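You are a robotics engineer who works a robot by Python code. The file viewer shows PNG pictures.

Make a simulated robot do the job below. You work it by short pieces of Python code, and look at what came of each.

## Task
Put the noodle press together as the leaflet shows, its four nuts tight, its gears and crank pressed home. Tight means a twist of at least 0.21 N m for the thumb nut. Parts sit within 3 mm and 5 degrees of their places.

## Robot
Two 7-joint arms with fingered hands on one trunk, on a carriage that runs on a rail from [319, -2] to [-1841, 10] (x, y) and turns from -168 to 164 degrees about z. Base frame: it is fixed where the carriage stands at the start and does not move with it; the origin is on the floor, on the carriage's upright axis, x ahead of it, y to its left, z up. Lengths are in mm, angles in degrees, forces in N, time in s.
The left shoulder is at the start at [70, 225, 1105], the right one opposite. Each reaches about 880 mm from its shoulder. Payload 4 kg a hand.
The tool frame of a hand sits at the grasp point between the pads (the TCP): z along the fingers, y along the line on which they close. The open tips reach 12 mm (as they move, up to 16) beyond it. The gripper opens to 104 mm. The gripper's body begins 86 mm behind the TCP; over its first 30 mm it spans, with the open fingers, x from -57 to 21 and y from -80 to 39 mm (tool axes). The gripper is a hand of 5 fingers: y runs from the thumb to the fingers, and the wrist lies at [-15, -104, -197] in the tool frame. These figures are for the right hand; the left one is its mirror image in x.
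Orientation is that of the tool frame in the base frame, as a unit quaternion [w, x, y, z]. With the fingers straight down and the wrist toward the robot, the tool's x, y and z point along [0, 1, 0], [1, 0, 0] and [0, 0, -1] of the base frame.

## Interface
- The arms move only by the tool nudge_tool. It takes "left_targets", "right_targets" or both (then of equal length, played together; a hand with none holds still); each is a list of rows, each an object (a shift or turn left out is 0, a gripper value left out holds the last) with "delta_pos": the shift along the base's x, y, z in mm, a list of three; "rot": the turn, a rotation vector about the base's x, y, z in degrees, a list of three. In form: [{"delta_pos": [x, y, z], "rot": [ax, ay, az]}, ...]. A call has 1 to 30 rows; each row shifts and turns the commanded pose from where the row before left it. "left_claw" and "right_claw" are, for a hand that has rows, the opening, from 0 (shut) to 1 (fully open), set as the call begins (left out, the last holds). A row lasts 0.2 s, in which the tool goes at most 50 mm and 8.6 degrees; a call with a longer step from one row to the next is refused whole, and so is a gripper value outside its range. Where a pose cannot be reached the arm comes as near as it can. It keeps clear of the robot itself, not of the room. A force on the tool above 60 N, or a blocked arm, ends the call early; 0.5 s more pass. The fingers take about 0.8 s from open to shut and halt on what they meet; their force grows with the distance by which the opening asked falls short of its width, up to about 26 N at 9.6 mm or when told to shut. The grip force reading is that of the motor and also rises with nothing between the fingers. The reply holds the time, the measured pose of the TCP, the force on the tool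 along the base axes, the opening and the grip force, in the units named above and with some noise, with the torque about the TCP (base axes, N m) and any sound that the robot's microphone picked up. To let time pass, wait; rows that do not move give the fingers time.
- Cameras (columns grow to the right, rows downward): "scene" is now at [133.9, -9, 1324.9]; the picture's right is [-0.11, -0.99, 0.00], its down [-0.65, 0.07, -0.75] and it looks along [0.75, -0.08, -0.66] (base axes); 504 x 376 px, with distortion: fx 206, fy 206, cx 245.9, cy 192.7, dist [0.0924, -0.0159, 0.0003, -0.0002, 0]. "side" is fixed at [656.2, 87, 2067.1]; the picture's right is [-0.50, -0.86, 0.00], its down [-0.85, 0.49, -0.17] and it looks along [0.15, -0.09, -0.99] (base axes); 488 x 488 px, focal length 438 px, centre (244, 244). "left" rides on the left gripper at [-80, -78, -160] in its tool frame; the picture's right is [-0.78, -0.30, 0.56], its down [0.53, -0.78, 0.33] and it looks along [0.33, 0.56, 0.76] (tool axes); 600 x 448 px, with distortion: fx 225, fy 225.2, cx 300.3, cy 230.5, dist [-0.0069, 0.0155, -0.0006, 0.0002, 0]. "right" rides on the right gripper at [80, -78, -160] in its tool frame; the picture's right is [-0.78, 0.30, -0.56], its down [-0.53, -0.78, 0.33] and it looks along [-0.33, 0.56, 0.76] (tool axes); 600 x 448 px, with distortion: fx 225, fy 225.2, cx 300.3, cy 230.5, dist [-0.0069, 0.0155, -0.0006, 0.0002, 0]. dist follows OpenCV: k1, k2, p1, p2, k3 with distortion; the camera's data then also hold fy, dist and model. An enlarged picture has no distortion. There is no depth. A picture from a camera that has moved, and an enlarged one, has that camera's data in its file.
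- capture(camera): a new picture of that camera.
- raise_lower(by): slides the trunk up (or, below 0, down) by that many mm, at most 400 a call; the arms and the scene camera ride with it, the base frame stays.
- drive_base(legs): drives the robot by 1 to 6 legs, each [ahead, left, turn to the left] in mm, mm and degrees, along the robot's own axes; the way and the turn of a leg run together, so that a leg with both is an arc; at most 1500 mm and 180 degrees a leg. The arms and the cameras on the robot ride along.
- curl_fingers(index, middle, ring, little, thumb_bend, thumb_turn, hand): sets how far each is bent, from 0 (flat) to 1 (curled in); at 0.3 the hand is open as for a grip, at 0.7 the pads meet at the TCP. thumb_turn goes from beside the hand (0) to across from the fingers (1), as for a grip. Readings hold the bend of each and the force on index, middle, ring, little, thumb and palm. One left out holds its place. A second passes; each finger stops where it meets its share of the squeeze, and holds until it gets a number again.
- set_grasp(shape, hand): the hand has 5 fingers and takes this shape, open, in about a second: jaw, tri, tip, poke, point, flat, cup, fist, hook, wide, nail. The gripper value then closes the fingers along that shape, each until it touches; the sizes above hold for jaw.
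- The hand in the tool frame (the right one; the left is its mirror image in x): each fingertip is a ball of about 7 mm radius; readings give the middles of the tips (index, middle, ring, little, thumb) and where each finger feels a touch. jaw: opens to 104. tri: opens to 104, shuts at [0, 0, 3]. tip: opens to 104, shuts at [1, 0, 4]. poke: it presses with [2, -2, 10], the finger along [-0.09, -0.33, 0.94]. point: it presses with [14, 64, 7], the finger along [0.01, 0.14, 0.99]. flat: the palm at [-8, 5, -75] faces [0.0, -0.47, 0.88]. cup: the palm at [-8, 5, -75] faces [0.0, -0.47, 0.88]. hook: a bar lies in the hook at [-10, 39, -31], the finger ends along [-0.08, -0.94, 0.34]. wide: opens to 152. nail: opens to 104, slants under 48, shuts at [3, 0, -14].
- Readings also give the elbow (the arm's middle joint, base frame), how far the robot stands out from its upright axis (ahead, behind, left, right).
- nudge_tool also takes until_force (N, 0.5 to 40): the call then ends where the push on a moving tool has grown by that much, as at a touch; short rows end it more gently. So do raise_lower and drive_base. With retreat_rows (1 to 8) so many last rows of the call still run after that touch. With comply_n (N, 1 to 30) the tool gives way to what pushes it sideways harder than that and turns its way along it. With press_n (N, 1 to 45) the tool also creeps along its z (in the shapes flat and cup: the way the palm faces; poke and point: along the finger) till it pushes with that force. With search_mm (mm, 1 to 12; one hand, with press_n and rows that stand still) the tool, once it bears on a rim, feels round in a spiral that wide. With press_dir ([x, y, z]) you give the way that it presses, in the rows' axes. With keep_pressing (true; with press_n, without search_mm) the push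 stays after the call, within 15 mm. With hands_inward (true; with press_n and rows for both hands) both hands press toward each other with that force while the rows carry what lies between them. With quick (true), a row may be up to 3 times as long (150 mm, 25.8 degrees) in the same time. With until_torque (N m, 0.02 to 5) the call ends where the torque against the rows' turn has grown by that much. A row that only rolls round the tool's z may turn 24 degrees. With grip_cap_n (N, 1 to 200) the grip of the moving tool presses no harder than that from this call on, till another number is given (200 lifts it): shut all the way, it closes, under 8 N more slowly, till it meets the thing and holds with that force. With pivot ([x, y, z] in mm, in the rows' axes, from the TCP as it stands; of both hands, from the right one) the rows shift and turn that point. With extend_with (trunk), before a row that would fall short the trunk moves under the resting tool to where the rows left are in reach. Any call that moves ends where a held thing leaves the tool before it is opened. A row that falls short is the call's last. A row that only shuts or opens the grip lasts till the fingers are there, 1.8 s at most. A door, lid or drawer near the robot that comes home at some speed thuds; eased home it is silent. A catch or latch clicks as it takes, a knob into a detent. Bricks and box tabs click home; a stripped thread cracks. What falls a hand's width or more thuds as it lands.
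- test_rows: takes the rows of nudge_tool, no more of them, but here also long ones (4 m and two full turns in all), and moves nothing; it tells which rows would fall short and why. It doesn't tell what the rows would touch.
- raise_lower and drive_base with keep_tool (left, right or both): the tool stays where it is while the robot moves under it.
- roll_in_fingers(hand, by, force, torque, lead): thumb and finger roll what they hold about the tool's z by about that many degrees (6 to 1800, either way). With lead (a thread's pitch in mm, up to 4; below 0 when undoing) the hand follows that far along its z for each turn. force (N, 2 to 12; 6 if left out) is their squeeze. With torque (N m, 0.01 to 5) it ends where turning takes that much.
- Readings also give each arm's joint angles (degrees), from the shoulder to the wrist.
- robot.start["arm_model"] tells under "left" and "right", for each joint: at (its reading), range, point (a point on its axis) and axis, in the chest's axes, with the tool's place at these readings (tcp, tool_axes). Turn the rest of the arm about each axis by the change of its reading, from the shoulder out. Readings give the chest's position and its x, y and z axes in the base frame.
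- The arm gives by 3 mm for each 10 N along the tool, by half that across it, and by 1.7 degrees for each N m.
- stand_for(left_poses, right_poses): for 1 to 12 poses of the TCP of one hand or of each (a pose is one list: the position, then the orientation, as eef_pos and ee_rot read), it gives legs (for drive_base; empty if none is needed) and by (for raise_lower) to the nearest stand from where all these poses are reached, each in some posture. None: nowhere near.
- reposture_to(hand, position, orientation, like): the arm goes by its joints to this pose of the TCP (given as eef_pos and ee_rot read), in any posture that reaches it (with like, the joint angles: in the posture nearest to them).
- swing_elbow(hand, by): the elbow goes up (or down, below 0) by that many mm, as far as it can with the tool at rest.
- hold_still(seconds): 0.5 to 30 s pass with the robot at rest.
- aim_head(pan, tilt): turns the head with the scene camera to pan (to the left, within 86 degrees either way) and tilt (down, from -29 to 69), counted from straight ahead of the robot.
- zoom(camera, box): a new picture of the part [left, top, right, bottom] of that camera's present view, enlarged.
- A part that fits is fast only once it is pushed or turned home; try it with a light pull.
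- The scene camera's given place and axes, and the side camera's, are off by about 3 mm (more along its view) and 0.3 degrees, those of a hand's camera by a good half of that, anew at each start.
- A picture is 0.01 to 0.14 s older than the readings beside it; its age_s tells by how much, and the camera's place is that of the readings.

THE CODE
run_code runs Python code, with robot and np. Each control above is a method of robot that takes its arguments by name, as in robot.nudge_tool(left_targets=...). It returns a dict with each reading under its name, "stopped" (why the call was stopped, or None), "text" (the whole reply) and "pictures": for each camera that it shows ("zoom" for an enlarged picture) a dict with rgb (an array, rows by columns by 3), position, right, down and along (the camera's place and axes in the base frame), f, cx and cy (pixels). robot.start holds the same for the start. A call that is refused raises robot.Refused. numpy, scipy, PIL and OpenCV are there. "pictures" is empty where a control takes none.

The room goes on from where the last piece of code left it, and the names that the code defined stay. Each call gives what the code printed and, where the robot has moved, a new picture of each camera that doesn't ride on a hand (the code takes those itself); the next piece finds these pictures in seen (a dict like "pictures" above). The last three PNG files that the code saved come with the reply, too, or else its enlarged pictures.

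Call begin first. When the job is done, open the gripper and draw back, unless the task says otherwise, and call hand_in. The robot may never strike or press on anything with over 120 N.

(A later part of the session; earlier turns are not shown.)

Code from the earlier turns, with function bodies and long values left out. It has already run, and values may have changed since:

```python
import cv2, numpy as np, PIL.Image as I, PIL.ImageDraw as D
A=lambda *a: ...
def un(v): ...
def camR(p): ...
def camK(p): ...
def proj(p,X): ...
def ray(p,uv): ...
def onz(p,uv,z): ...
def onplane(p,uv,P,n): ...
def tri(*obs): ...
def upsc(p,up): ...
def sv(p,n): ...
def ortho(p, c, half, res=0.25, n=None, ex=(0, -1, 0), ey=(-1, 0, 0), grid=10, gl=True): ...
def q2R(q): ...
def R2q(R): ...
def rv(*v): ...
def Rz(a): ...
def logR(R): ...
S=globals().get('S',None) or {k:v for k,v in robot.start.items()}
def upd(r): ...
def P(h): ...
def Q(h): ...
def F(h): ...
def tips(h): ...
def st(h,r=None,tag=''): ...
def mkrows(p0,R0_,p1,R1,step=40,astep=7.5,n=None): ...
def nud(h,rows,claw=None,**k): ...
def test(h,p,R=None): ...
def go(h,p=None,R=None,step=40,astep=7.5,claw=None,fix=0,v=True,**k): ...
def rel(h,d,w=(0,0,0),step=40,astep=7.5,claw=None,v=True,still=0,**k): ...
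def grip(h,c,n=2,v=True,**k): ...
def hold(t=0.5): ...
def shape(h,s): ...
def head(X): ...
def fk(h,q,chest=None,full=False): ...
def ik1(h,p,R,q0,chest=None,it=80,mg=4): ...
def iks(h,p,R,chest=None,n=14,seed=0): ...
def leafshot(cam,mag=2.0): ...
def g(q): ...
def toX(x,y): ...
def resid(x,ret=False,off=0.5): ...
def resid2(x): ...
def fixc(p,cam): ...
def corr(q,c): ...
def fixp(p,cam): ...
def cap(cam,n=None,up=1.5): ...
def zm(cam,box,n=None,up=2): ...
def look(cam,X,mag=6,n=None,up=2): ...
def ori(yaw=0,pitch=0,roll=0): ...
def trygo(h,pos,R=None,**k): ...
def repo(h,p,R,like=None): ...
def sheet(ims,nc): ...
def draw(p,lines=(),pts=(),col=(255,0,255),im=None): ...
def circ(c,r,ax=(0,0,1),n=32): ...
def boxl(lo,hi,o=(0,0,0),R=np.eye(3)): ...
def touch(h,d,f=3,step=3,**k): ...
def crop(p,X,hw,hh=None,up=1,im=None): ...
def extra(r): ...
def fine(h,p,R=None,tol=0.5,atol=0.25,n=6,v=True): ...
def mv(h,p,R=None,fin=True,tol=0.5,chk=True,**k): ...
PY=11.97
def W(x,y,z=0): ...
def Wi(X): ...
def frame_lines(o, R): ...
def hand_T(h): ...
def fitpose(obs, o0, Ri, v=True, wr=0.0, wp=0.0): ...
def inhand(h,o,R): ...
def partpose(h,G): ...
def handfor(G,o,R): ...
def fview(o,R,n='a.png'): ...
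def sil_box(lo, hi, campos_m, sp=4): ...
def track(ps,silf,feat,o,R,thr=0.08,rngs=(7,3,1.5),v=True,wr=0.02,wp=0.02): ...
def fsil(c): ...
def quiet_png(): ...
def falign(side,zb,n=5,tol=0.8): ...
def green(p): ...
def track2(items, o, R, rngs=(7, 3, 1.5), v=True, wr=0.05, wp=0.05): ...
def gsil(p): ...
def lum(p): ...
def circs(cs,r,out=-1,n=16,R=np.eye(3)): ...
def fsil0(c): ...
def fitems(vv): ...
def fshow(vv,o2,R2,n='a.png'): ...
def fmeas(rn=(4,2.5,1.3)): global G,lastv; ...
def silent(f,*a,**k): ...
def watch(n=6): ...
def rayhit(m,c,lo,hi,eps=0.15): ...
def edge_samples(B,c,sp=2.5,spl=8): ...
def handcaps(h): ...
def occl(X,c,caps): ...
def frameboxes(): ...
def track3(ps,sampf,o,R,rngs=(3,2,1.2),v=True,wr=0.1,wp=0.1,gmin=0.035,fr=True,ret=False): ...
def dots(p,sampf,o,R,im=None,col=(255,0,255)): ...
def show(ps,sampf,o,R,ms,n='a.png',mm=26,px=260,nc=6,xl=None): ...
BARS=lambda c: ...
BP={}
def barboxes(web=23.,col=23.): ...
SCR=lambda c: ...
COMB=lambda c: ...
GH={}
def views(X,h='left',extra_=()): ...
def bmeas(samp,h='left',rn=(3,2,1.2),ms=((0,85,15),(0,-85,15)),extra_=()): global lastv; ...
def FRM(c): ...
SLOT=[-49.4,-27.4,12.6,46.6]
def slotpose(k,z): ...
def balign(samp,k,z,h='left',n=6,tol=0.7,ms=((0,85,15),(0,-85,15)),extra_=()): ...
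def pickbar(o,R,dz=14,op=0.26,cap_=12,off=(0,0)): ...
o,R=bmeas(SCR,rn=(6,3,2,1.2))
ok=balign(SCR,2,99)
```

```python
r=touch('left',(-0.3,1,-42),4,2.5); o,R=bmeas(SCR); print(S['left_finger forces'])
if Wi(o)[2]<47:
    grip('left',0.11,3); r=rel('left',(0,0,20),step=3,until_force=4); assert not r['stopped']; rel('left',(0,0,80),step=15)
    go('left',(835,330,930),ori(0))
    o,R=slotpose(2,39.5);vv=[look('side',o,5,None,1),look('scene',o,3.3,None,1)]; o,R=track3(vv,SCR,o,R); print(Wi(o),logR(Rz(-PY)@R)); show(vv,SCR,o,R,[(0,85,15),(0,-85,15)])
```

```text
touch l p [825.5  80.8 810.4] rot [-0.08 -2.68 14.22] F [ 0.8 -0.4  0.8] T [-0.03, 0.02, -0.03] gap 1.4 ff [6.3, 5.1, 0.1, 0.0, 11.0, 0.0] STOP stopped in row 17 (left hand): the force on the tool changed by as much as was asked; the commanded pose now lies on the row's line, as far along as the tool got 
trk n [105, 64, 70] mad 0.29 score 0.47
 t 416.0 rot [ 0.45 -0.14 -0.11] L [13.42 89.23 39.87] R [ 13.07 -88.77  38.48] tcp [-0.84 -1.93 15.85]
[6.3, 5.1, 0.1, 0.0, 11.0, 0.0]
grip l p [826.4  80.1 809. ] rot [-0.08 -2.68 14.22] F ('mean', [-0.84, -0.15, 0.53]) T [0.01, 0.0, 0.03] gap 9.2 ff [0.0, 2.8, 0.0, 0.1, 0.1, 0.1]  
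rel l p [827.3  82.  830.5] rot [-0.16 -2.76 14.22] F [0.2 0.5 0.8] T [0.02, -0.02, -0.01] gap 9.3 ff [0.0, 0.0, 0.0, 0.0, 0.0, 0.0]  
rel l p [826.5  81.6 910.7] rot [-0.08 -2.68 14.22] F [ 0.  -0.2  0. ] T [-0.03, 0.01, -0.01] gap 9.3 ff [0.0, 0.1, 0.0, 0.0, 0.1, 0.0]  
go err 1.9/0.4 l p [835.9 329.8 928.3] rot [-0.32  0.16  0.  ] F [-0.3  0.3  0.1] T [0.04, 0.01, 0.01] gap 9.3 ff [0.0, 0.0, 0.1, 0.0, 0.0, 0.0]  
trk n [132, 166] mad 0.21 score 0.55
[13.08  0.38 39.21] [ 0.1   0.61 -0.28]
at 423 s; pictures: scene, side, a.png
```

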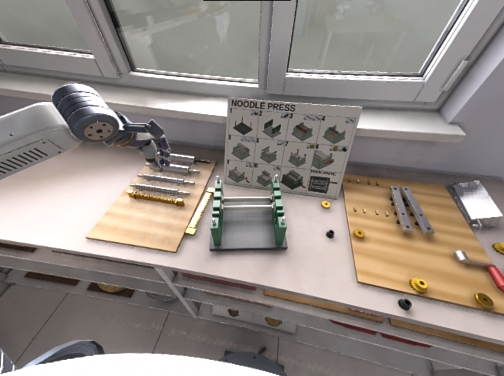

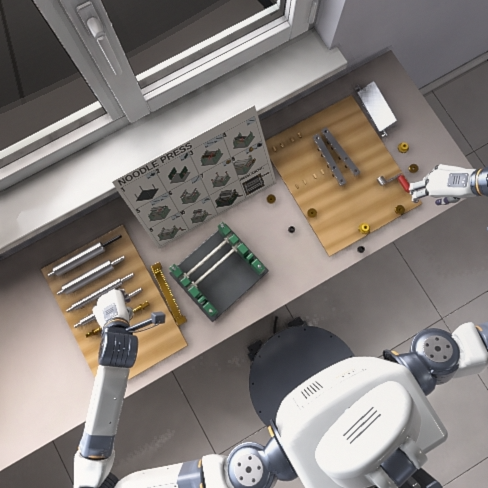

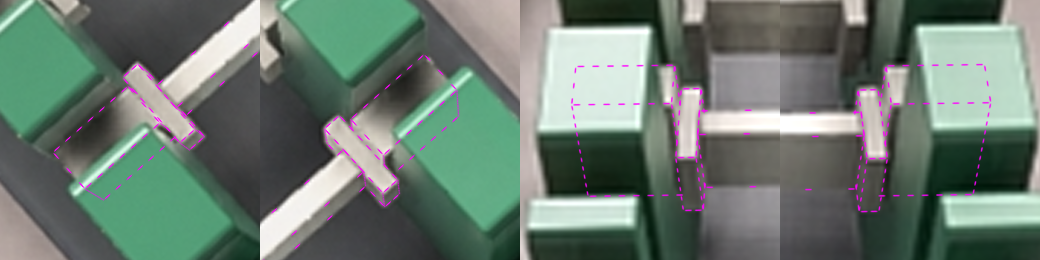

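```python
head(BP['C'][0]); hold(); c=BP['C'][0]
o,R=track3([look('side',c,5,None,1),look('scene',c,4,None,1)],COMB,*BP['C']); print(o,logR(R))
pickbar(o,Rz(logR(R)[2]),op=0.2,dz=16,cap_=16)
o,R=bmeas(COMB,rn=(6,3,2,1.2))
go('left',P('left')+A(0,0,120),step=25); head(W(0,0,80))
mv('left',W(SLOT[1],0,94+14+40),ori(PY),step=30,fin=False)
o,R=bmeas(COMB,rn=(6,3,2,1.2))
ok=balign(COMB,1,99)
if ok:
    r=touch('left',(0,0,-18),3,1.5); bmeas(COMB)
```

```text
trk n [154, 236] mad 0.20 score 0.71
[837.77 405.28 750.89] [-0.21 -0.8  -1.67]
fine 5 err [-1.07  0.02 -0.4 ]/0.11 l p [836.7 405.3 801.2] rot [ 0.    0.   -1.78] F [-0.1  0.4  0.2] T [0.03, 0.0, -0.02] gap 18.4 ff [0.0, 0.1, 0.0, 0.1, 0.0, 0.0]  
go err 1.5/0.1 l p [838.1 404.6 768.9] rot [ 0.    0.   -1.78] F [-0.5  0.2  0.3] T [0.0, 0.01, -0.02] gap 18.4 ff [0.0, 0.0, 0.1, 0.1, 0.0, 0.1]  
fine 2 err [-0.47  0.32  0.5 ]/0.24 l p [837.3 405.6 767.1] rot [-0.08 -0.08 -1.46] F [-1.2  0.8  1.2] T [0.06, -0.02, 0.01] gap 18.4 ff [0.1, 0.9, 0.0, 0.1, 0.0, 0.0]  
grip l p [837.6 405.5 766.7] rot [-0.08 -0.08 -1.46] F ('mean', [-0.1, 0.05, 0.19]) T [0.01, -0.01, 0.03] gap 0.0 ff [0.0, 0.0, 0.0, 0.0, 0.1, 0.0]  
[[-9.2, 4.0, 4.3], [8.3, 4.2, 2.7], [25.2, -7.8, -63.3], [35.6, -6.7, -69.0], [0.0, -0.3, 2.0]]
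rel l p [838.9 406.  807.6] rot [-0.08 -0.08 -1.46] F ('mean', [-0.45, 0.02, -0.06]) T [0.03, 0.01, 0.01] gap 0.0 ff [0.1, 0.1, 0.0, 0.0, 0.0, 0.1]  
trk n [3, 83, 26] mad 0.45 score 0.11
 t 436.9 rot [ -2.    -3.7  -14.09] L [124.51 401.01  28.33] R [ 81.02 228.47  33.06] tcp [-7.77 -4.15 21.98]
go err 2.0/0.2 l p [837.8 405.  926.3] rot [ 0.08 -0.08 -1.46] F [ 0.  -0.3 -0.1] T [0.01, -0.01, 0.01] gap 0.0 ff [0.0, 0.0, 0.1, 0.0, 0.0, 0.0]  
go err 4.2/0.2 l p [785.   72.2 906.8] rot [ 0.    0.   12.18] F [ 0.6  1.  -0.4] T [0.03, 0.01, -0.01] gap 0.0 ff [0.1, 0.0, 0.0, 0.1, 0.0, 0.1]  
trk n [56, 56, 58] mad 0.30 score 0.21
 t 442.6 rot [ 0.12 -6.18 -0.25] L [-18.26  89.2  131.58] R [-19.01 -88.8  131.15] tcp [-8.18 -2.03 21.04]
trk n [69, 116, 35] mad 0.32 score 0.22
 t 444.3 rot [1.02 4.4  0.6 ] L [-29.68  91.83  96.89] R [-27.92 -86.13  93.64] tcp [-8.55 -0.66 22.96]
trk n [86, 59, 56] mad 0.44 score 0.15
 t 445.5 rot [3.84 4.27 0.35] L [-28.65  90.36 110.49] R [-28.02 -87.24  98.54] tcp [-6.55 -0.   17.18]
trk n [48, 35, 79] mad 0.36 score 0.17
 t 447.1 rot [-1.24 -1.96 -0.57] L [-26.35  87.82  93.2 ] R [-28.17 -90.13  97.01] tcp [-6.93  0.43 21.96]
trk n [58, 36, 60] mad 0.33 score 0.18
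 t 448.4 rot [ 1.51  0.79 -0.16] L [-28.08  89.45 105.78] R [-28.6  -88.49 101.1 ] tcp [-5.89  0.28 16.38]
trk n [59, 38, 73] mad 0.26 score 0.20
 t 449.5 rot [ 0.02 -0.33 -0.29] L [-27.66  89.35 101.81] R [-28.56 -88.65 101.74] tcp [-4.36 -0.44 13.25]
trk n [53, 41, 57] mad 0.24 score 0.19
 t 450.7 rot [-0.88 -0.47 -0.34] L [-27.42  88.9   99.39] R [-28.49 -89.07 102.1 ] tcp [-3.09 -0.79 11.97]
at 451 s; pictures: scene, side, a.png
```

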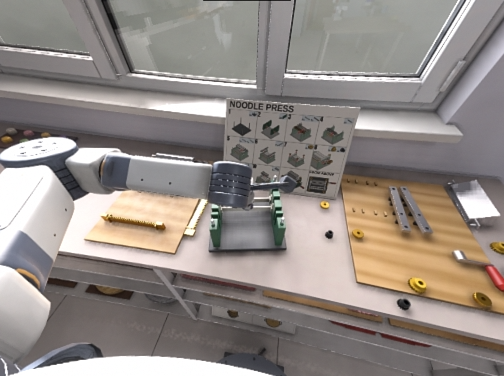

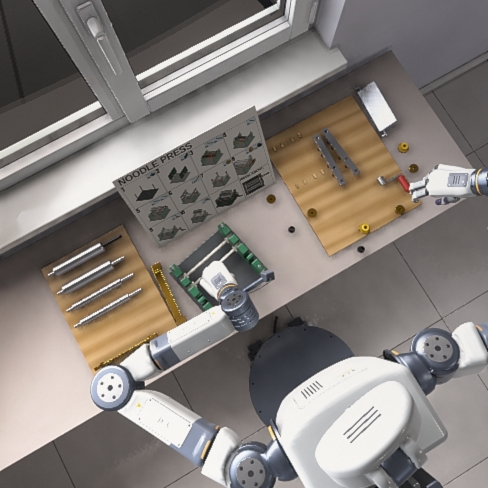

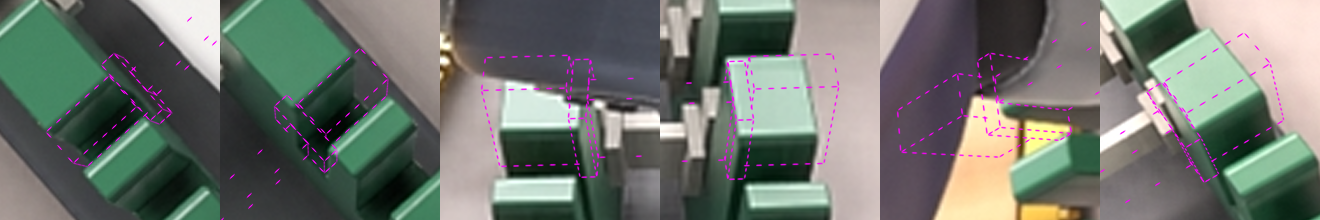

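```python
go('left',P('left')+A(0,0,80),step=25); go('left',(760,600,950),ori(0),claw=0.3); head((760,380,760)); hold()
k_sc=look('scene',(775,380,760),3.2,'a.png',2); k_sd=look('side',(775,380,760),3.6,'b.png',2)
```

```text
go err 1.4/0.1 l p [782.9  74.  948.9] rot [-4.63 -0.57 10.79] F [-0.9 -0.2  0.2] T [-0.01, 0.03, 0.0] gap 0.0 ff [0.0, 0.0, 0.0, 0.1, 0.0, 0.0]  
go err 0.8/0.5 l p [759.8 600.  949.2] rot [-0.41  0.24  0.  ] F [ 0.4 -1.3 -0.7] T [0.0, 0.01, -0.01] gap 29.7 ff [0.0, 0.0, 0.0, 0.1, 0.0, 0.1]
at 457 s; pictures: scene, side, a.png, b.png
```

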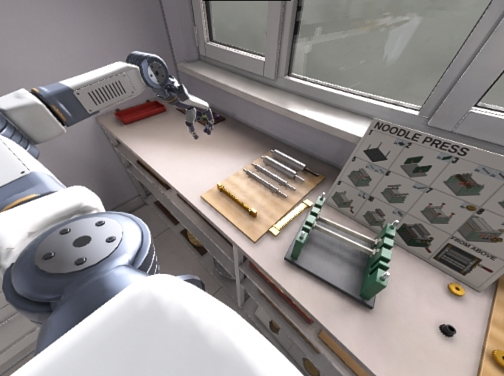

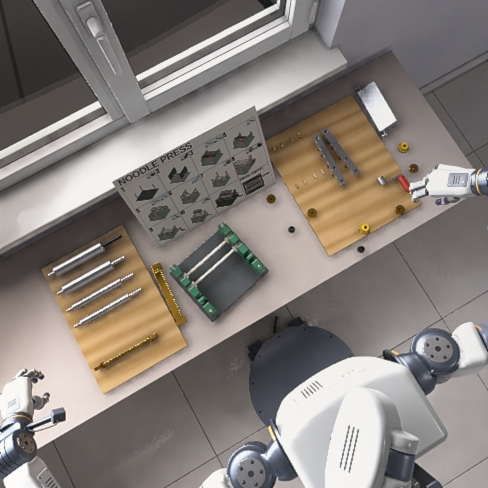

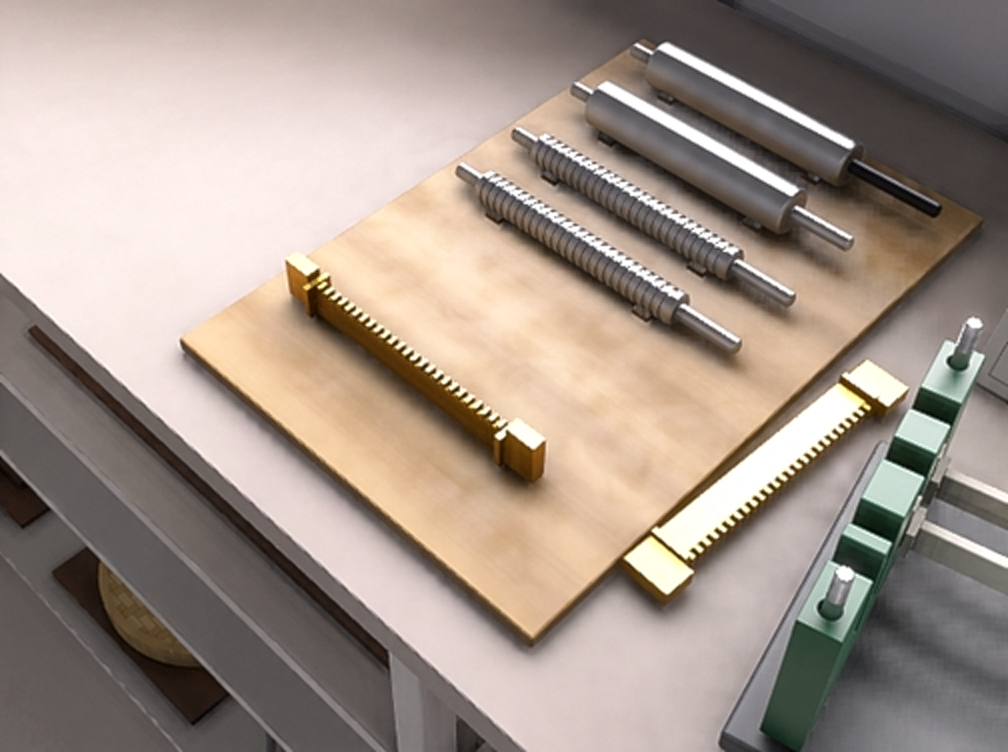

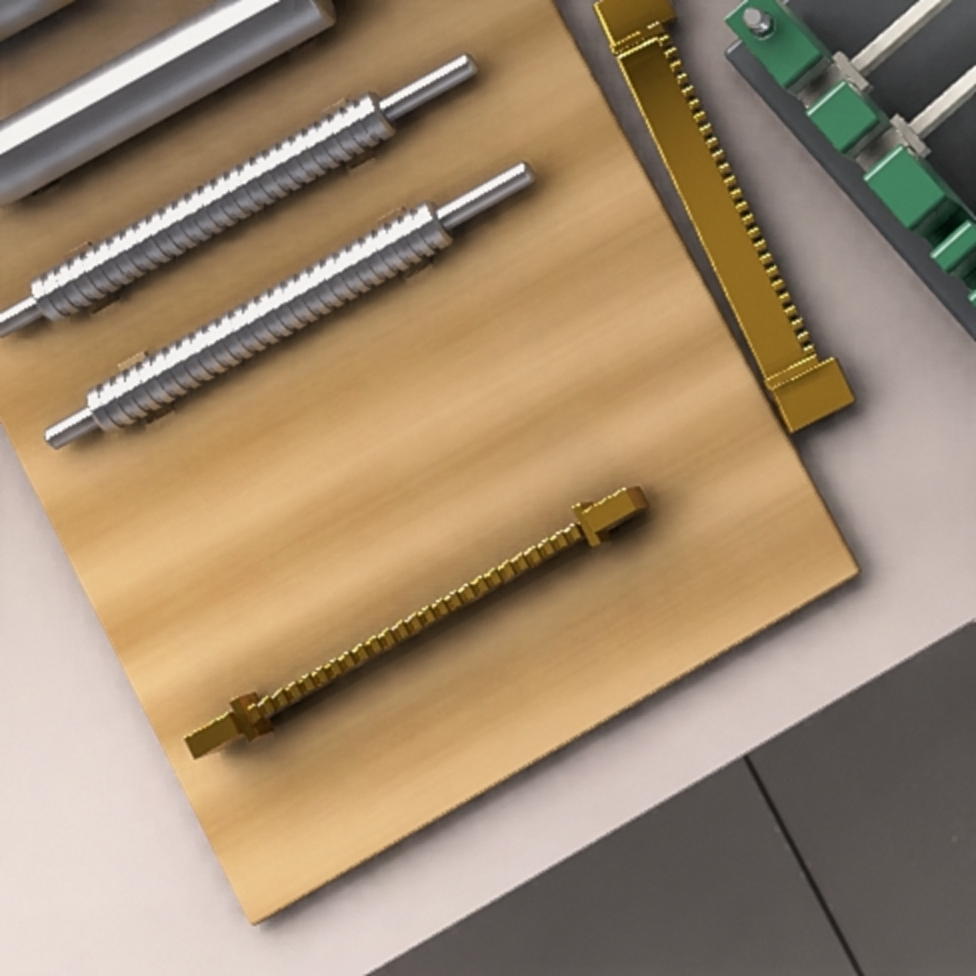

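```python
def barfrom(p,L,z=780.1):
    X=A([onz(p,u,z) for u in L]); c=X.mean(0); d=X[:len(X)//2].mean(0)-X[len(X)//2:].mean(0); c[2]=750.6; return c,Rz(np.degrees(np.arctan2(-d[0],d[1])))
c,R=barfrom(k_sd,[(184,738),(195,758),(626,490),(637,511)])
o,R=track3([k_sd,k_sc],COMB,c,R); print(o,logR(R)); BP['C']=(o,Rz(logR(R)[2]))
def pickbar(o,R,dz=13,op=0.2,cap_=12,off=(0,0),lift=True):
    yaw=logR(R)[2]; gp=A(o[0],o[1],750.6+dz)+Rz(yaw)@A(off[0],off[1],0)
    mv('left',gp+A(0,0,35),ori(yaw),claw=op,tol=.8)
    r=go('left',gp+A(0,0,1),ori(yaw),step=4,until_force=3); assert not r['stopped']
    fine('left',gp,ori(yaw),tol=.6,n=4); print(S['left_fingertips'])
    grip('left',0.11,3,grip_cap_n=4); print(S['left_fingertips'])
    grip('left',0.02,5,grip_cap_n=4); print(S['left_fingertips'])
    GH['left']=inhand('left',o,R)
go('left',(735,420,900),ori(0))
pickbar(*BP['C'],dz=13)
o,R=bmeas(COMB,rn=(4,2,1.2))
```

```text
trk n [244, 235] mad 0.26 score 0.59
[743.6  426.4  750.82] [-0.25 -0.86 -0.78]
go err 1.6/0.3 l p [735.9 419.6 901.3] rot [ 0.08 -0.24  0.16] F [-1.5  0.2  0.7] T [0.01, -0.01, 0.0] gap 29.7 ff [0.0, 0.0, 0.0, 0.1, 0.0, 0.1]  
fine 5 err [-1.7 -0.5  0.1]/0.25 l p [741.9 425.9 798.7] rot [ 0.   -0.16 -0.97] F [-0.4  0.3 -0.6] T [0.01, -0.02, 0.02] gap 19.3 ff [0.0, 0.0, 0.0, 0.0, 0.1, 0.0]  
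go err 2.0/0.4 l p [745.5 426.6 765.3] rot [-0.4   0.08 -0.89] F [-0.3 -0.8 -0.5] T [-0.01, 0.01, -0.04] gap 19.3 ff [0.0, 0.0, 0.0, 0.0, 0.0, 0.0]  
fine 1 err [0.  0.1 0.2]/0.05 l p [743.6 426.5 763.8] rot [ 0.    0.   -0.73] F [ 0.  -0.3 -1.3] T [0.01, 0.02, 0.02] gap 19.3 ff [0.1, 0.1, 0.0, 0.0, 0.0, 0.1]  
[[-8.9, 17.1, 3.9], [9.3, 18.2, 4.0], [24.7, -6.9, -55.2], [36.0, -7.8, -61.5], [0.8, -18.4, 3.4]]
grip l p [743.6 426.5 763.7] rot [ 0.    0.   -0.73] F ('mean', [-0.14, 0.2, -0.01]) T [0.04, -0.02, 0.05] gap 13.8 ff [0.1, 0.1, 0.0, 0.0, 0.0, 0.0]  
[[-8.8, 12.3, 3.7], [8.8, 13.1, 2.6], [24.7, -6.9, -55.2], [36.0, -7.8, -61.5], [-0.3, -13.5, 2.4]]
grip l p [743.7 426.6 763.4] rot [ 0.    0.   -0.73] F ('mean', [0.55, 0.03, 0.17]) T [-0.05, 0.01, 0.02] gap 8.2 ff [1.1, 0.8, 0.1, 0.0, 1.6, 0.1]  
[[-9.7, 8.7, 3.0], [8.7, 8.4, 3.1], [24.5, -5.7, -62.0], [35.6, -7.4, -68.3], [0.2, -9.9, 2.7]]
trk n [139, 115, 132] mad 0.29 score 0.59
 t 470.8 rot [  0.21  -0.5  -12.58] L [ 23.69 441.04  -4.33] R [-15.09 267.32  -5.15] tcp [ 0.04 -0.73 12.74]
at 471 s; pictures: scene, side, a.png
```

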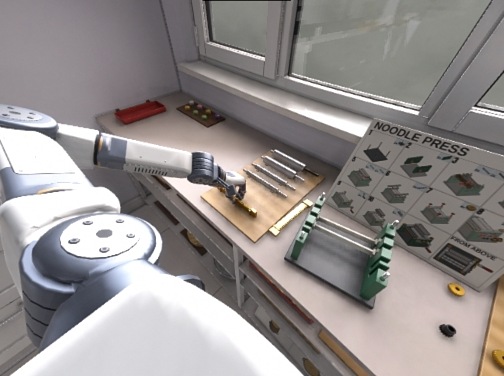

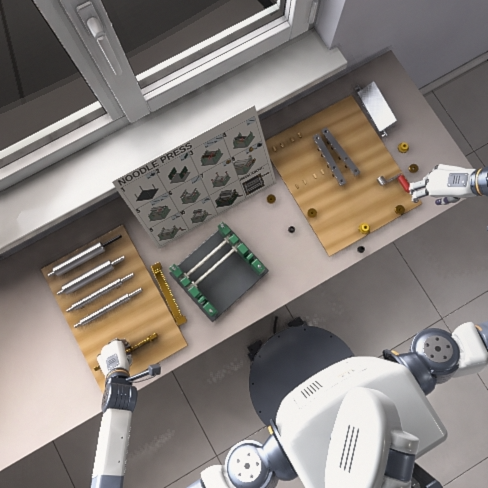

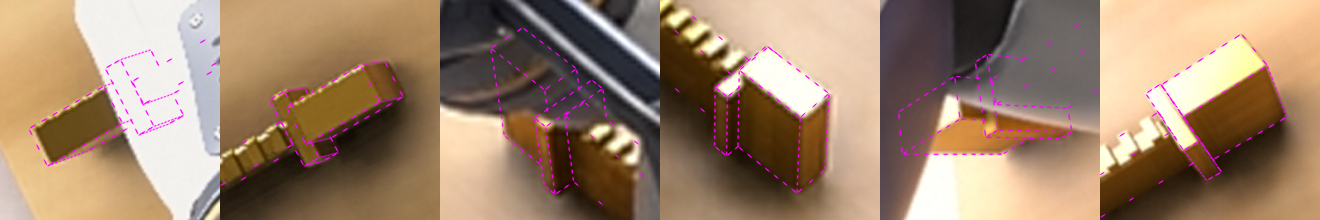

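```python
grip('left',0.0,4,grip_cap_n=5); print(S['left_fingertips'])
grip('left',0.0,3,grip_cap_n=8); print(S['left_fingertips'])
assert S['left_finger forces'][4]>4
rel('left',(0,0,15),step=3,still=3); print(S['left_fingertips'])
o,R=bmeas(COMB,rn=(4,2,1.2))
```

```text
grip l p [743.8 426.6 763.5] rot [ 0.    0.   -0.73] F ('mean', [0.38, 0.06, 0.08]) T [0.04, 0.01, -0.05] gap 7.1 ff [1.5, 1.2, 0.0, 0.0, 2.5, 0.0]  
[[-9.2, 8.9, 3.6], [8.4, 9.0, 3.2], [25.4, -4.6, -64.0], [37.0, -6.2, -69.0], [-1.7, -10.1, 2.5]]
grip l p [743.9 426.6 763.6] rot [ 0.    0.   -0.73] F ('mean', [0.35, 0.01, 0.06]) T [-0.02, -0.05, -0.01] gap 5.4 ff [3.4, 3.2, 0.0, 0.0, 6.1, 0.0]  
[[-7.3, 7.7, 3.8], [8.9, 7.9, 3.2], [24.7, -4.1, -64.8], [36.7, -5.9, -70.5], [-0.1, -8.4, 1.8]]
rel l p [745.3 426.7 779.3] rot [ 0.    0.   -0.73] F ('mean', [0.07, 0.42, -2.29]) T [-0.04, 0.0, -0.01] gap 5.4 ff [3.3, 2.8, 0.0, 0.0, 5.9, 0.0]  
[[-7.3, 7.7, 3.8], [9.0, 7.2, 3.3], [24.7, -4.1, -64.8], [36.7, -5.9, -70.5], [-0.1, -8.4, 1.8]]
trk n [155, 119, 90] mad 0.23 score 0.61
 t 474.2 rot [ -0.78   1.31 -12.59] L [ 22.79 440.19   9.82] R [-15.98 266.48  12.66] tcp [ 1.95  0.15 12.71]
at 474 s; pictures: scene, side, a.png
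```

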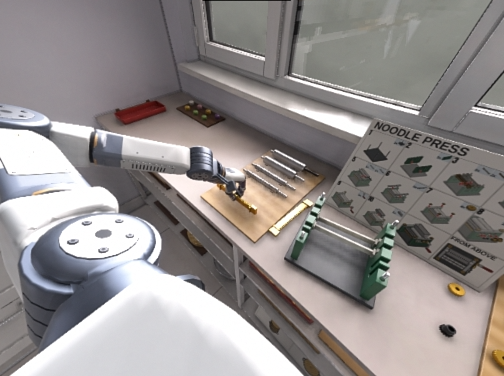

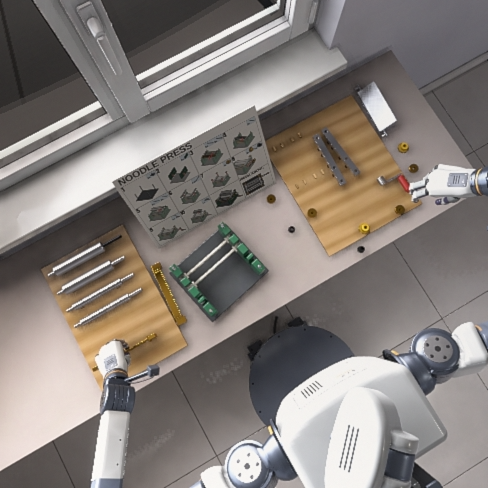

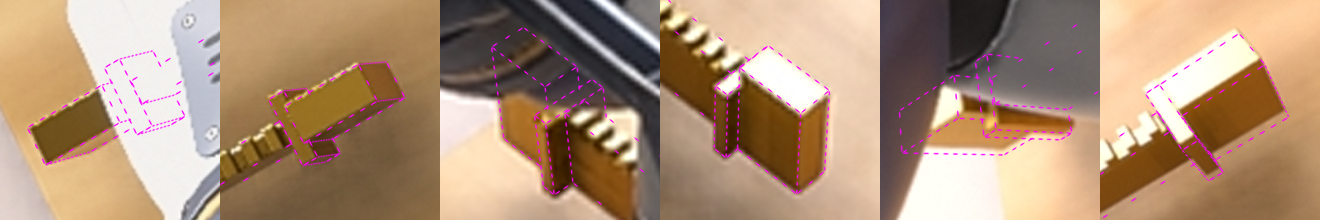

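```python
def held(h='left',f=2.0):
    assert S[h+'_finger forces'][4]>f, 'lost'
go('left',P('left')+A(0,0,145),step=15); held(); head(W(0,0,80))
mv('left',W(SLOT[1],0,94+14+40),ori(PY),step=20,fin=False); held()
o,R=bmeas(COMB,rn=(6,3,2,1.2))
ok=balign(COMB,1,99)
if ok:
    r=touch('left',(0,0,-18),3,1.5); bmeas(COMB)
```

```text
go err 2.3/0.0 l p [744.9 426.5 922. ] rot [ 0.    0.   -0.73] F [ 0.   1.2 -2.2] T [-0.01, 0.01, -0.02] gap 6.2 ff [2.8, 3.2, 0.1, 0.0, 6.0, 0.1]  
go err 2.1/0.3 l p [784.3  73.7 904. ] rot [ 0.08  0.24 11.93] F [-0.4 -0.7 -1.8] T [0.02, 0.0, 0.0] gap 5.5 ff [2.7, 3.0, 0.1, 0.0, 5.6, 0.1]  
trk n [128, 149, 114] mad 0.34 score 0.39
 t 482.2 rot [0.04 2.65 1.04] L [-32.12  88.87 136.2 ] R [-28.9  -89.1  135.99] tcp [ 0.51 -0.12 12.54]
trk n [123, 100, 126] mad 0.17 score 0.61
 t 483.8 rot [ 0.29 -0.14  0.19] L [-26.84  89.8   99.52] R [-26.24 -88.2   98.62] tcp [ 0.31  0.92 11.73]
trk n [124, 101, 133] mad 0.17 score 0.60
 t 485.0 rot [-0.24 -1.14  1.08] L [-27.5   89.57  98.05] R [-24.16 -88.39  98.83] tcp [ 0.13  1.37 12.67]
trk n [127, 102, 127] mad 0.18 score 0.57
 t 486.3 rot [0.61 0.95 0.27] L [-28.06  89.54 100.74] R [-27.23 -88.45  98.84] tcp [ 0.38  0.92 13.31]
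trk n [125, 102, 126] mad 0.41 score 0.32
 t 487.6 rot [-2.05  1.77 -1.56] L [-24.35  89.02  96.21] R [-29.1  -88.8  102.66] tcp [-1.04  0.7  12.37]
trk n [124, 90, 115] mad 0.27 score 0.46
 t 488.8 rot [-0.99  0.05 -0.83] L [-25.6   88.81  98.32] R [-28.19 -89.14 101.41] tcp [-1.02  0.11 12.24]
trk n [129, 97, 111] mad 0.21 score 0.51
 t 490.1 rot [ 0.65 -4.15 -0.2 ] L [-24.24  88.5   98.23] R [-24.77 -89.49  96.19] tcp [-0.6   0.13 13.87]
at 490 s; pictures: scene, side, a.png
```

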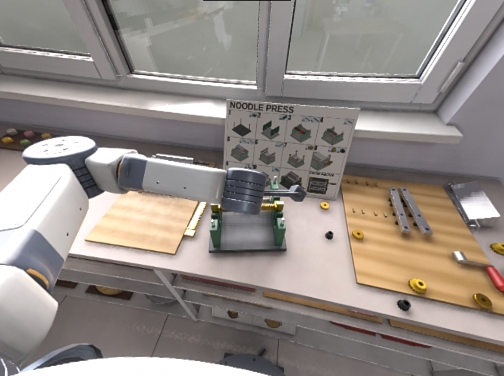

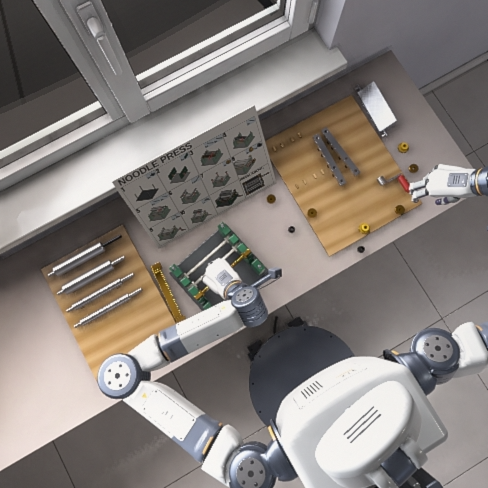

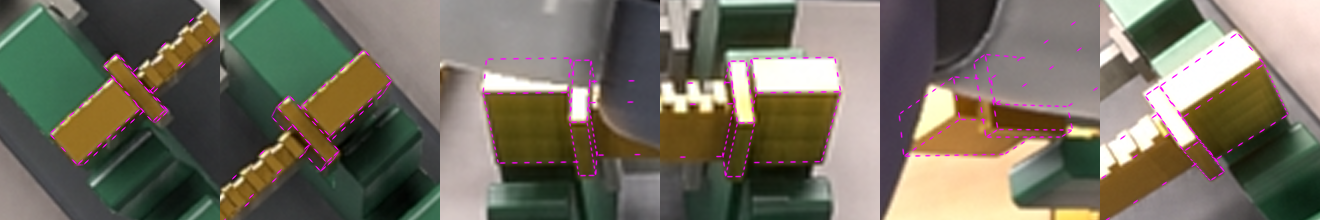

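```python
def balign(samp,k,z,h='left',n=6,tol=1.1,ms=((0,85,15),(0,-85,15)),extra_=(),g=.6,rtol=2.5):
    ot,Rt=slotpose(k,z)
    for i in range(n+1):
        o,R=bmeas(samp,h,ms=ms,extra_=extra_); held(h)
        E=[Rt.T@(o+R@A(0,s,0)-ot)-A(0,s,0) for s in(89,-89)]
        if max(abs(E[0][0]),abs(E[1][0]))<tol and abs(E[0][1])<min(tol,.9) and abs(E[0][2])<2.5 and abs(E[1][2])<2.5 and abs(logR(Rt.T@R)[1])<rtol: return True
        if i==n: break
        hp,hR=handfor(GH[h],ot,Rt); e=hp-P(h); w=logR(hR@Q(h).T)
        if np.linalg.norm(e)>5: go(h,hp,hR,step=8,astep=1.5,v=False)
        else: nud(h,mkrows(A(0,0,0),np.eye(3),e*g,rv(w*g),n=3))
        hold(1)
    return False
rel('left',(0,0,3),step=1); grip('left',0.0,3,grip_cap_n=11); hold(1.5)
ok=balign(COMB,1,98)
if ok:
    r=touch('left',(0,0,-16),3,2); bmeas(COMB)
```

```text
rel l p [787.6  75.3 869.6] rot [ 2.35 -3.33 10.47] F [ 0.5 -0.1 -2.3] T [-0.03, -0.01, 0.0] gap 3.7 ff [3.0, 3.3, 0.0, 0.0, 6.2, 0.0]  
grip l p [787.5  75.4 869.5] rot [ 2.35 -3.33 10.47] F ('mean', [-0.08, -0.04, -2.2]) T [-0.01, 0.0, -0.01] gap 0.9 ff [4.9, 4.6, 0.1, 0.1, 9.3, 0.0]  
trk n [116, 99, 114] mad 0.29 score 0.39
 t 493.2 rot [ 1.71 -0.81  1.13] L [-27.12  89.21 100.3 ] R [-23.56 -88.67  95.02] tcp [-0.35  1.   16.42]
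trk n [126, 103, 134] mad 0.20 score 0.56
 t 495.0 rot [2.06 1.65 0.48] L [-29.15  89.37 104.73] R [-27.74 -88.51  98.31] tcp [ 0.03  0.03 13.1 ]
trk n [123, 90, 136] mad 0.40 score 0.33
 t 496.8 rot [ 0.1   0.33 -0.98] L [-25.91  87.96  97.31] R [-28.96 -90.02  97.  ] tcp [-0.41 -0.04 14.94]
trk n [124, 92, 134] mad 0.27 score 0.50
 t 498.6 rot [-0.18  0.08 -0.5 ] L [-26.17  89.35  98.84] R [-27.72 -88.64  99.41] tcp [-1.31 -0.38 14.67]
touch l p [787.1  74.  853.6] rot [-0.24 -4.46  9.9 ] F [-0.2 -1.1 -2.9] T [0.0, -0.01, 0.03] gap 2.3 ff [5.7, 4.4, 0.0, 0.1, 10.0, 0.1]  
trk n [125, 70, 107] mad 0.28 score 0.45
 t 500.7 rot [-2.09 -4.05 -0.58] L [-23.59  89.9   79.92] R [-25.62 -87.97  86.33] tcp [-0.93 -2.04 15.11]
at 501 s; pictures: scene, side, a.png
```

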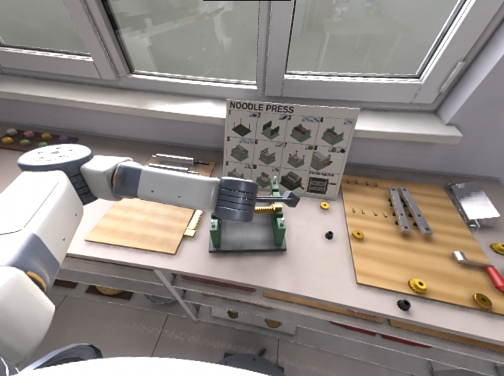

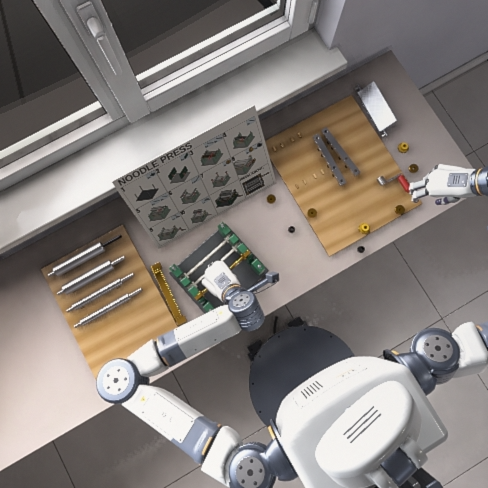

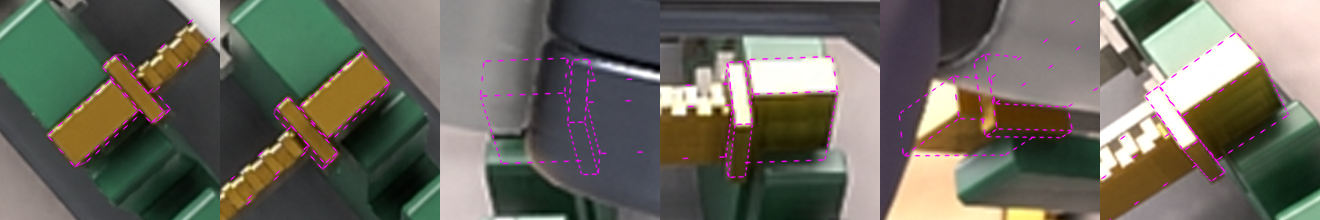

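```python
r=touch('left',(0,0,-46),5,2.5); print(Wi(P('left')))
o,R=bmeas(COMB,rn=(5,3,2,1.2))
```

```text
touch l p [787.   73.9 809.3] rot [-0.16 -4.54  9.9 ] F [-0.3  0.   1.3] T [0.04, -0.01, 0.0] gap 3.3 ff [6.1, 4.9, 0.0, 0.0, 10.8, 0.0]  
[-26.73  -0.59  53.9 ]
trk n [100, 32, 79] mad 0.25 score 0.44
 t 504.8 rot [-0.58 -3.74 -0.37] L [-24.37  89.7   35.73] R [-25.58 -88.29  37.48] tcp [-0.62 -1.47 17.36]
at 505 s; pictures: scene, side, a.png
```

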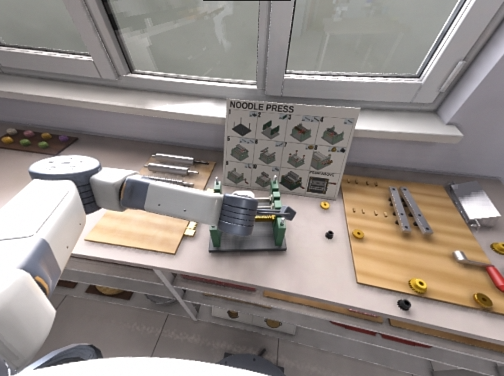

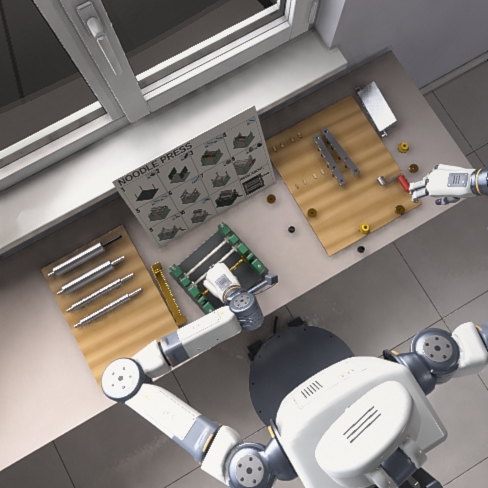

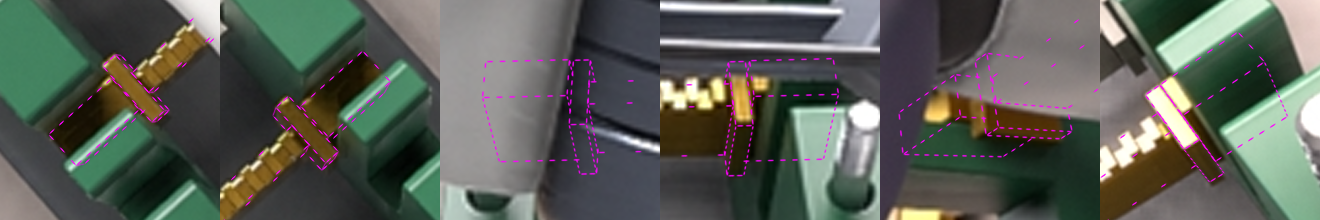

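```python
grip('left',0.14,3); r=rel('left',(0,0,24),step=3,until_force=4); assert not r['stopped']; rel('left',(0,0,90),step=15)
go('left',(800,370,900),ori(-20)); hold()
o,R=slotpose(1,39.5);vv=[look('side',o,5,None,1),look('scene',o,3.3,None,1)]; o,R=track3(vv,COMB,o,R); print(Wi(o),logR(Rz(-PY)@R)); show(vv,COMB,o,R,[(0,85,15),(0,-85,15)])
# lying comb: model z -> -y, model y -> x
RD=Rz(-3.9)@np.array([[0,1,0],[0,0,-1],[-1,0,0.]]); print(np.linalg.det(RD))
oD=A(833,256.5,750.8)
vv=[look('side',oD,6,None,1),look('scene',oD,3.3,None,1),look('left',oD,2.2,None,1)]
oD,RD=track3(vv,COMB,oD,RD); print(oD,RD); show(vv,COMB,oD,RD,[(0,85,15),(0,-85,15)],'b.png'); sv(upsc(vv[2],1.6),'c.png')
```

```text
grip l p [787.   74.  809.5] rot [-0.16 -4.54  9.9 ] F ('mean', [0.01, -0.05, -0.2]) T [-0.03, -0.01, -0.01] gap 16.3 ff [0.1, 0.1, 0.1, 0.0, 0.0, 0.1]  
rel l p [786.2  74.1 829.8] rot [-0.24 -4.46  9.9 ] F [-0.5 -0.4  0. ] T [0.0, 0.0, -0.01] gap 16.3 ff [0.0, 0.1, 0.0, 0.1, 0.0, 0.1]  
rel l p [784.1  75.6 922.8] rot [-0.16 -4.54  9.9 ] F [ 0.1 -0.2 -0.4] T [0.02, -0.01, 0.0] gap 16.3 ff [0.0, 0.0, 0.0, 0.0, 0.1, 0.1]  
go err 3.6/0.3 l p [803.  368.4 898.8] rot [  0.16   0.   -20.2 ] F [-0.2 -0.4 -0.2] T [0.02, 0.04, 0.01] gap 16.3 ff [0.0, 0.1, 0.0, 0.0, 0.1, 0.0]  
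trk n [131, 179] mad 0.28 score 0.44
[-25.56   1.12  38.85] [ 0.08 -3.07 -0.37]
1.0
trk n [224, 204, 204] mad 0.36 score 0.40
[833.51 257.2  748.51] [[-0.    1.   -0.07]
 [ 0.01 -0.07 -1.  ]
 [-1.   -0.   -0.01]]
at 513 s; pictures: scene, side, a.png, b.png, c.png
```

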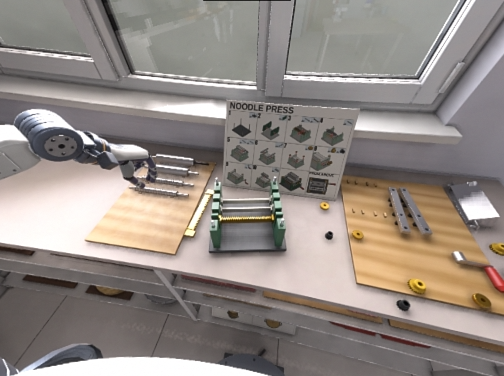

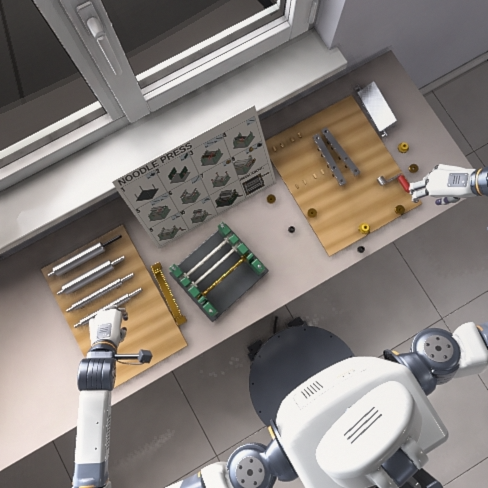

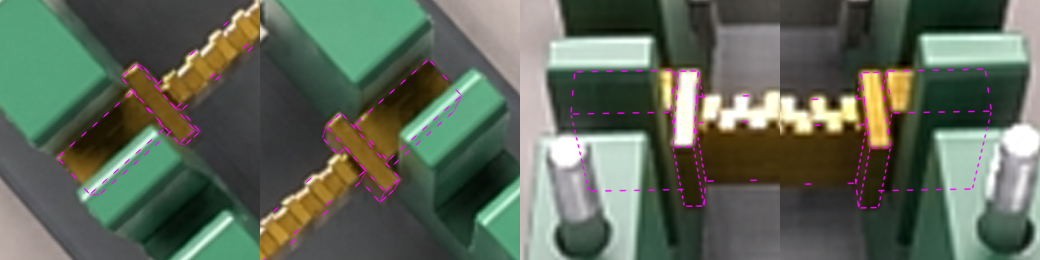

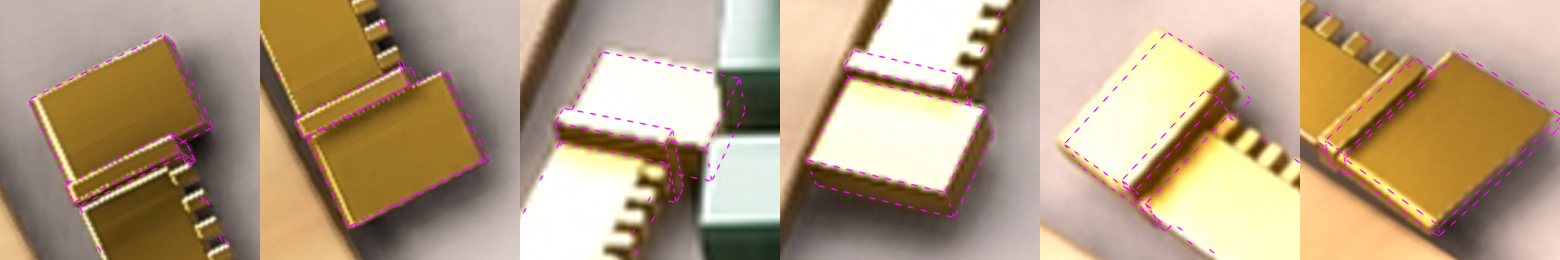

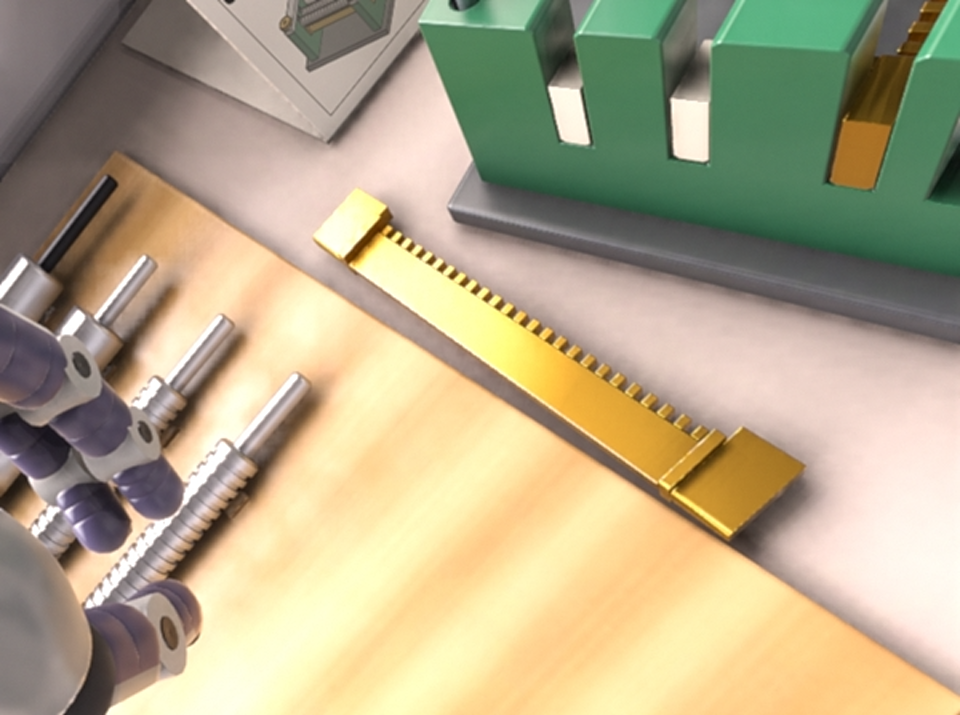

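```python
RU=Rz(PY)@np.array([[0,0,1],[-1,0,0],[0,-1,0.]]); print(np.linalg.det(RU))
for cx,hd,cz in [(311,0,1105),(311,15,1105),(230,15,1105),(150,0,1105),(150,15,1105),(230,25,1105),(230,15,1250),(230,15,980)]:
    ch=(A(cx,0,cz),Rz(hd)); out=[]
    for p,R in [((765,235,755),ori(94)),(W(-49.4,0,150),RU),(W(-49.4,0,51),RU)]:
        s=iks('right',A(p),R,ch,n=10); out.append((round(s[0][0]),s[0][1].round().tolist(),s[0][2].round().tolist()) if s else None)
    print(cx,hd,cz); [print('   ',o) for o in out]
```

```text
1.0000000000000004
311 0 1105
    (17, [60.0, -6.0, -78.0, 71.0, 72.0, -59.0, -25.0], [675.0, -168.0, 943.0])
    (13, [81.0, 6.0, -103.0, 125.0, 24.0, -102.0, -74.0], [716.0, -239.0, 1047.0])
    (25, [22.0, 7.0, -71.0, 117.0, -23.0, -90.0, -122.0], [515.0, -249.0, 793.0])
311 15 1105
    (36, [58.0, 13.0, -73.0, 87.0, 66.0, -59.0, -13.0], [729.0, -183.0, 931.0])
    (9, [99.0, 12.0, -118.0, 135.0, 36.0, -101.0, -48.0], [773.0, -163.0, 1146.0])
    (18, [16.0, 17.0, -64.0, 126.0, -27.0, -95.0, -118.0], [554.0, -253.0, 789.0])
230 15 1105
    (33, [61.0, 10.0, -70.0, 70.0, 76.0, -59.0, -30.0], [656.0, -161.0, 948.0])
    (18, [105.0, 17.0, -124.0, 126.0, 35.0, -84.0, -54.0], [688.0, -199.0, 1182.0])
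    (25, [29.0, 22.0, -64.0, 118.0, -13.0, -90.0, -113.0], [544.0, -265.0, 829.0])
150 0 1105
    None
    (35, [78.0, 12.0, -94.0, 101.0, 25.0, -78.0, -94.0], [550.0, -276.0, 1036.0])
    (34, [68.0, 11.0, -99.0, 94.0, 13.0, -72.0, -90.0], [533.0, -268.0, 978.0])
150 15 1105
    (25, [66.0, 2.0, -65.0, 43.0, 84.0, -61.0, -49.0], [578.0, -110.0, 976.0])
    (27, [71.0, 31.0, -86.0, 114.0, 20.0, -88.0, -94.0], [593.0, -276.0, 1006.0])
    (35, [61.0, 29.0, -91.0, 107.0, 8.0, -80.0, -89.0], [574.0, -274.0, 958.0])
230 25 1105
    (48, [59.0, 25.0, -68.0, 82.0, 74.0, -58.0, -22.0], [690.0, -174.0, 947.0])
    (11, [112.0, 24.0, -134.0, 133.0, 36.0, -85.0, -44.0], [712.0, -160.0, 1212.0])
    (19, [16.0, 26.0, -49.0, 125.0, -19.0, -91.0, -117.0], [534.0, -258.0, 809.0])
230 15 1250
    (26, [53.0, 3.0, -75.0, 48.0, 82.0, -46.0, -48.0], [622.0, -125.0, 1051.0])
    (32, [23.0, 21.0, -62.0, 112.0, -18.0, -82.0, -112.0], [514.0, -268.0, 956.0])
    (44, [21.0, 21.0, -68.0, 97.0, -25.0, -70.0, -101.0], [501.0, -268.0, 950.0])
230 15 980
    (33, [70.0, 10.0, -63.0, 76.0, 78.0, -71.0, -22.0], [677.0, -158.0, 873.0])
    (14, [143.0, 9.0, -133.0, 128.0, 61.0, -60.0, -50.0], [575.0, -179.0, 1240.0])
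    (17, [115.0, 14.0, -128.0, 127.0, 42.0, -78.0, -50.0], [670.0, -186.0, 1110.0])
at 513 s; pictures: none, as the robot has not moved
```

```python
grip('left',0.03,3,v=False)
mv('left',(833,248,830),ori(-93.9),fin=False); mv('left',(833,248,775),ori(-93.9),tol=.8); print(S['left_joint angles'],tips('left')[[0,1,4]])
r=touch('left',(0,0,-16),3,1.5); print(tips('left')[[0,1,4]])
rows=mkrows(A(0,0,0),np.eye(3),(-22,-5,0),Rz(3),n=8)
r=nud('left',rows,press_n=6); st('left',r)
a=look('scene',(810,245,750),3,None,1.5); b=look('left',(810,245,750),1.6,None,1.3); sv(sheet([a['rgb'],b['rgb']],2),'a.png')
```

```text
go err 2.5/0.3 l p [831.5 250.  829.7] rot [ -0.    -0.18 -94.13] F [ 0.2 -0.1 -0.6] T [0.02, -0.01, 0.02] gap 2.3 ff [0.0, 0.0, 0.0, 0.0, 0.0, 0.0]  
fine 3 err [ 0.  -0.5  0.3]/0.23 l p [833.  247.5 775.3] rot [  0.18   0.18 -93.9 ] F [0.1 0.3 0. ] T [-0.04, 0.04, 0.04] gap 2.3 ff [0.0, 0.0, 0.0, 0.0, 0.0, 0.0]  
[67.8, 55.8, -80.4, 86.4, 113.8, -66.5, -73.9] [[824.48 238.68 771.06]
 [841.55 239.12 770.97]
 [833.31 256.41 772.54]]
touch l p [832.2 246.4 764.7] rot [  0.18   0.18 -93.9 ] F [ 1.3 -1.1  0. ] T [-0.01, -0.02, -0.05] gap 2.3 ff [0.5, 0.0, 0.0, 0.0, 0.0, 0.1] STOP stopped in row 11 (left hand): the force on the tool changed by as much as was asked; the commanded pose now lies on the row's line, as far along as the tool got 
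[[824.1  239.35 761.57]
 [840.75 238.02 760.37]
 [832.51 255.31 761.94]]
 l p [812.4 243.8 763.6] rot [ -0.09  -0.09 -91.15] F [0.4 1.3 4. ] T [-0.02, 0.03, -0.02] gap 4.9 ff [1.9, 0.1, 0.0, 0.0, 2.8, 0.1]
at 525 s; pictures: scene, side, a.png
```

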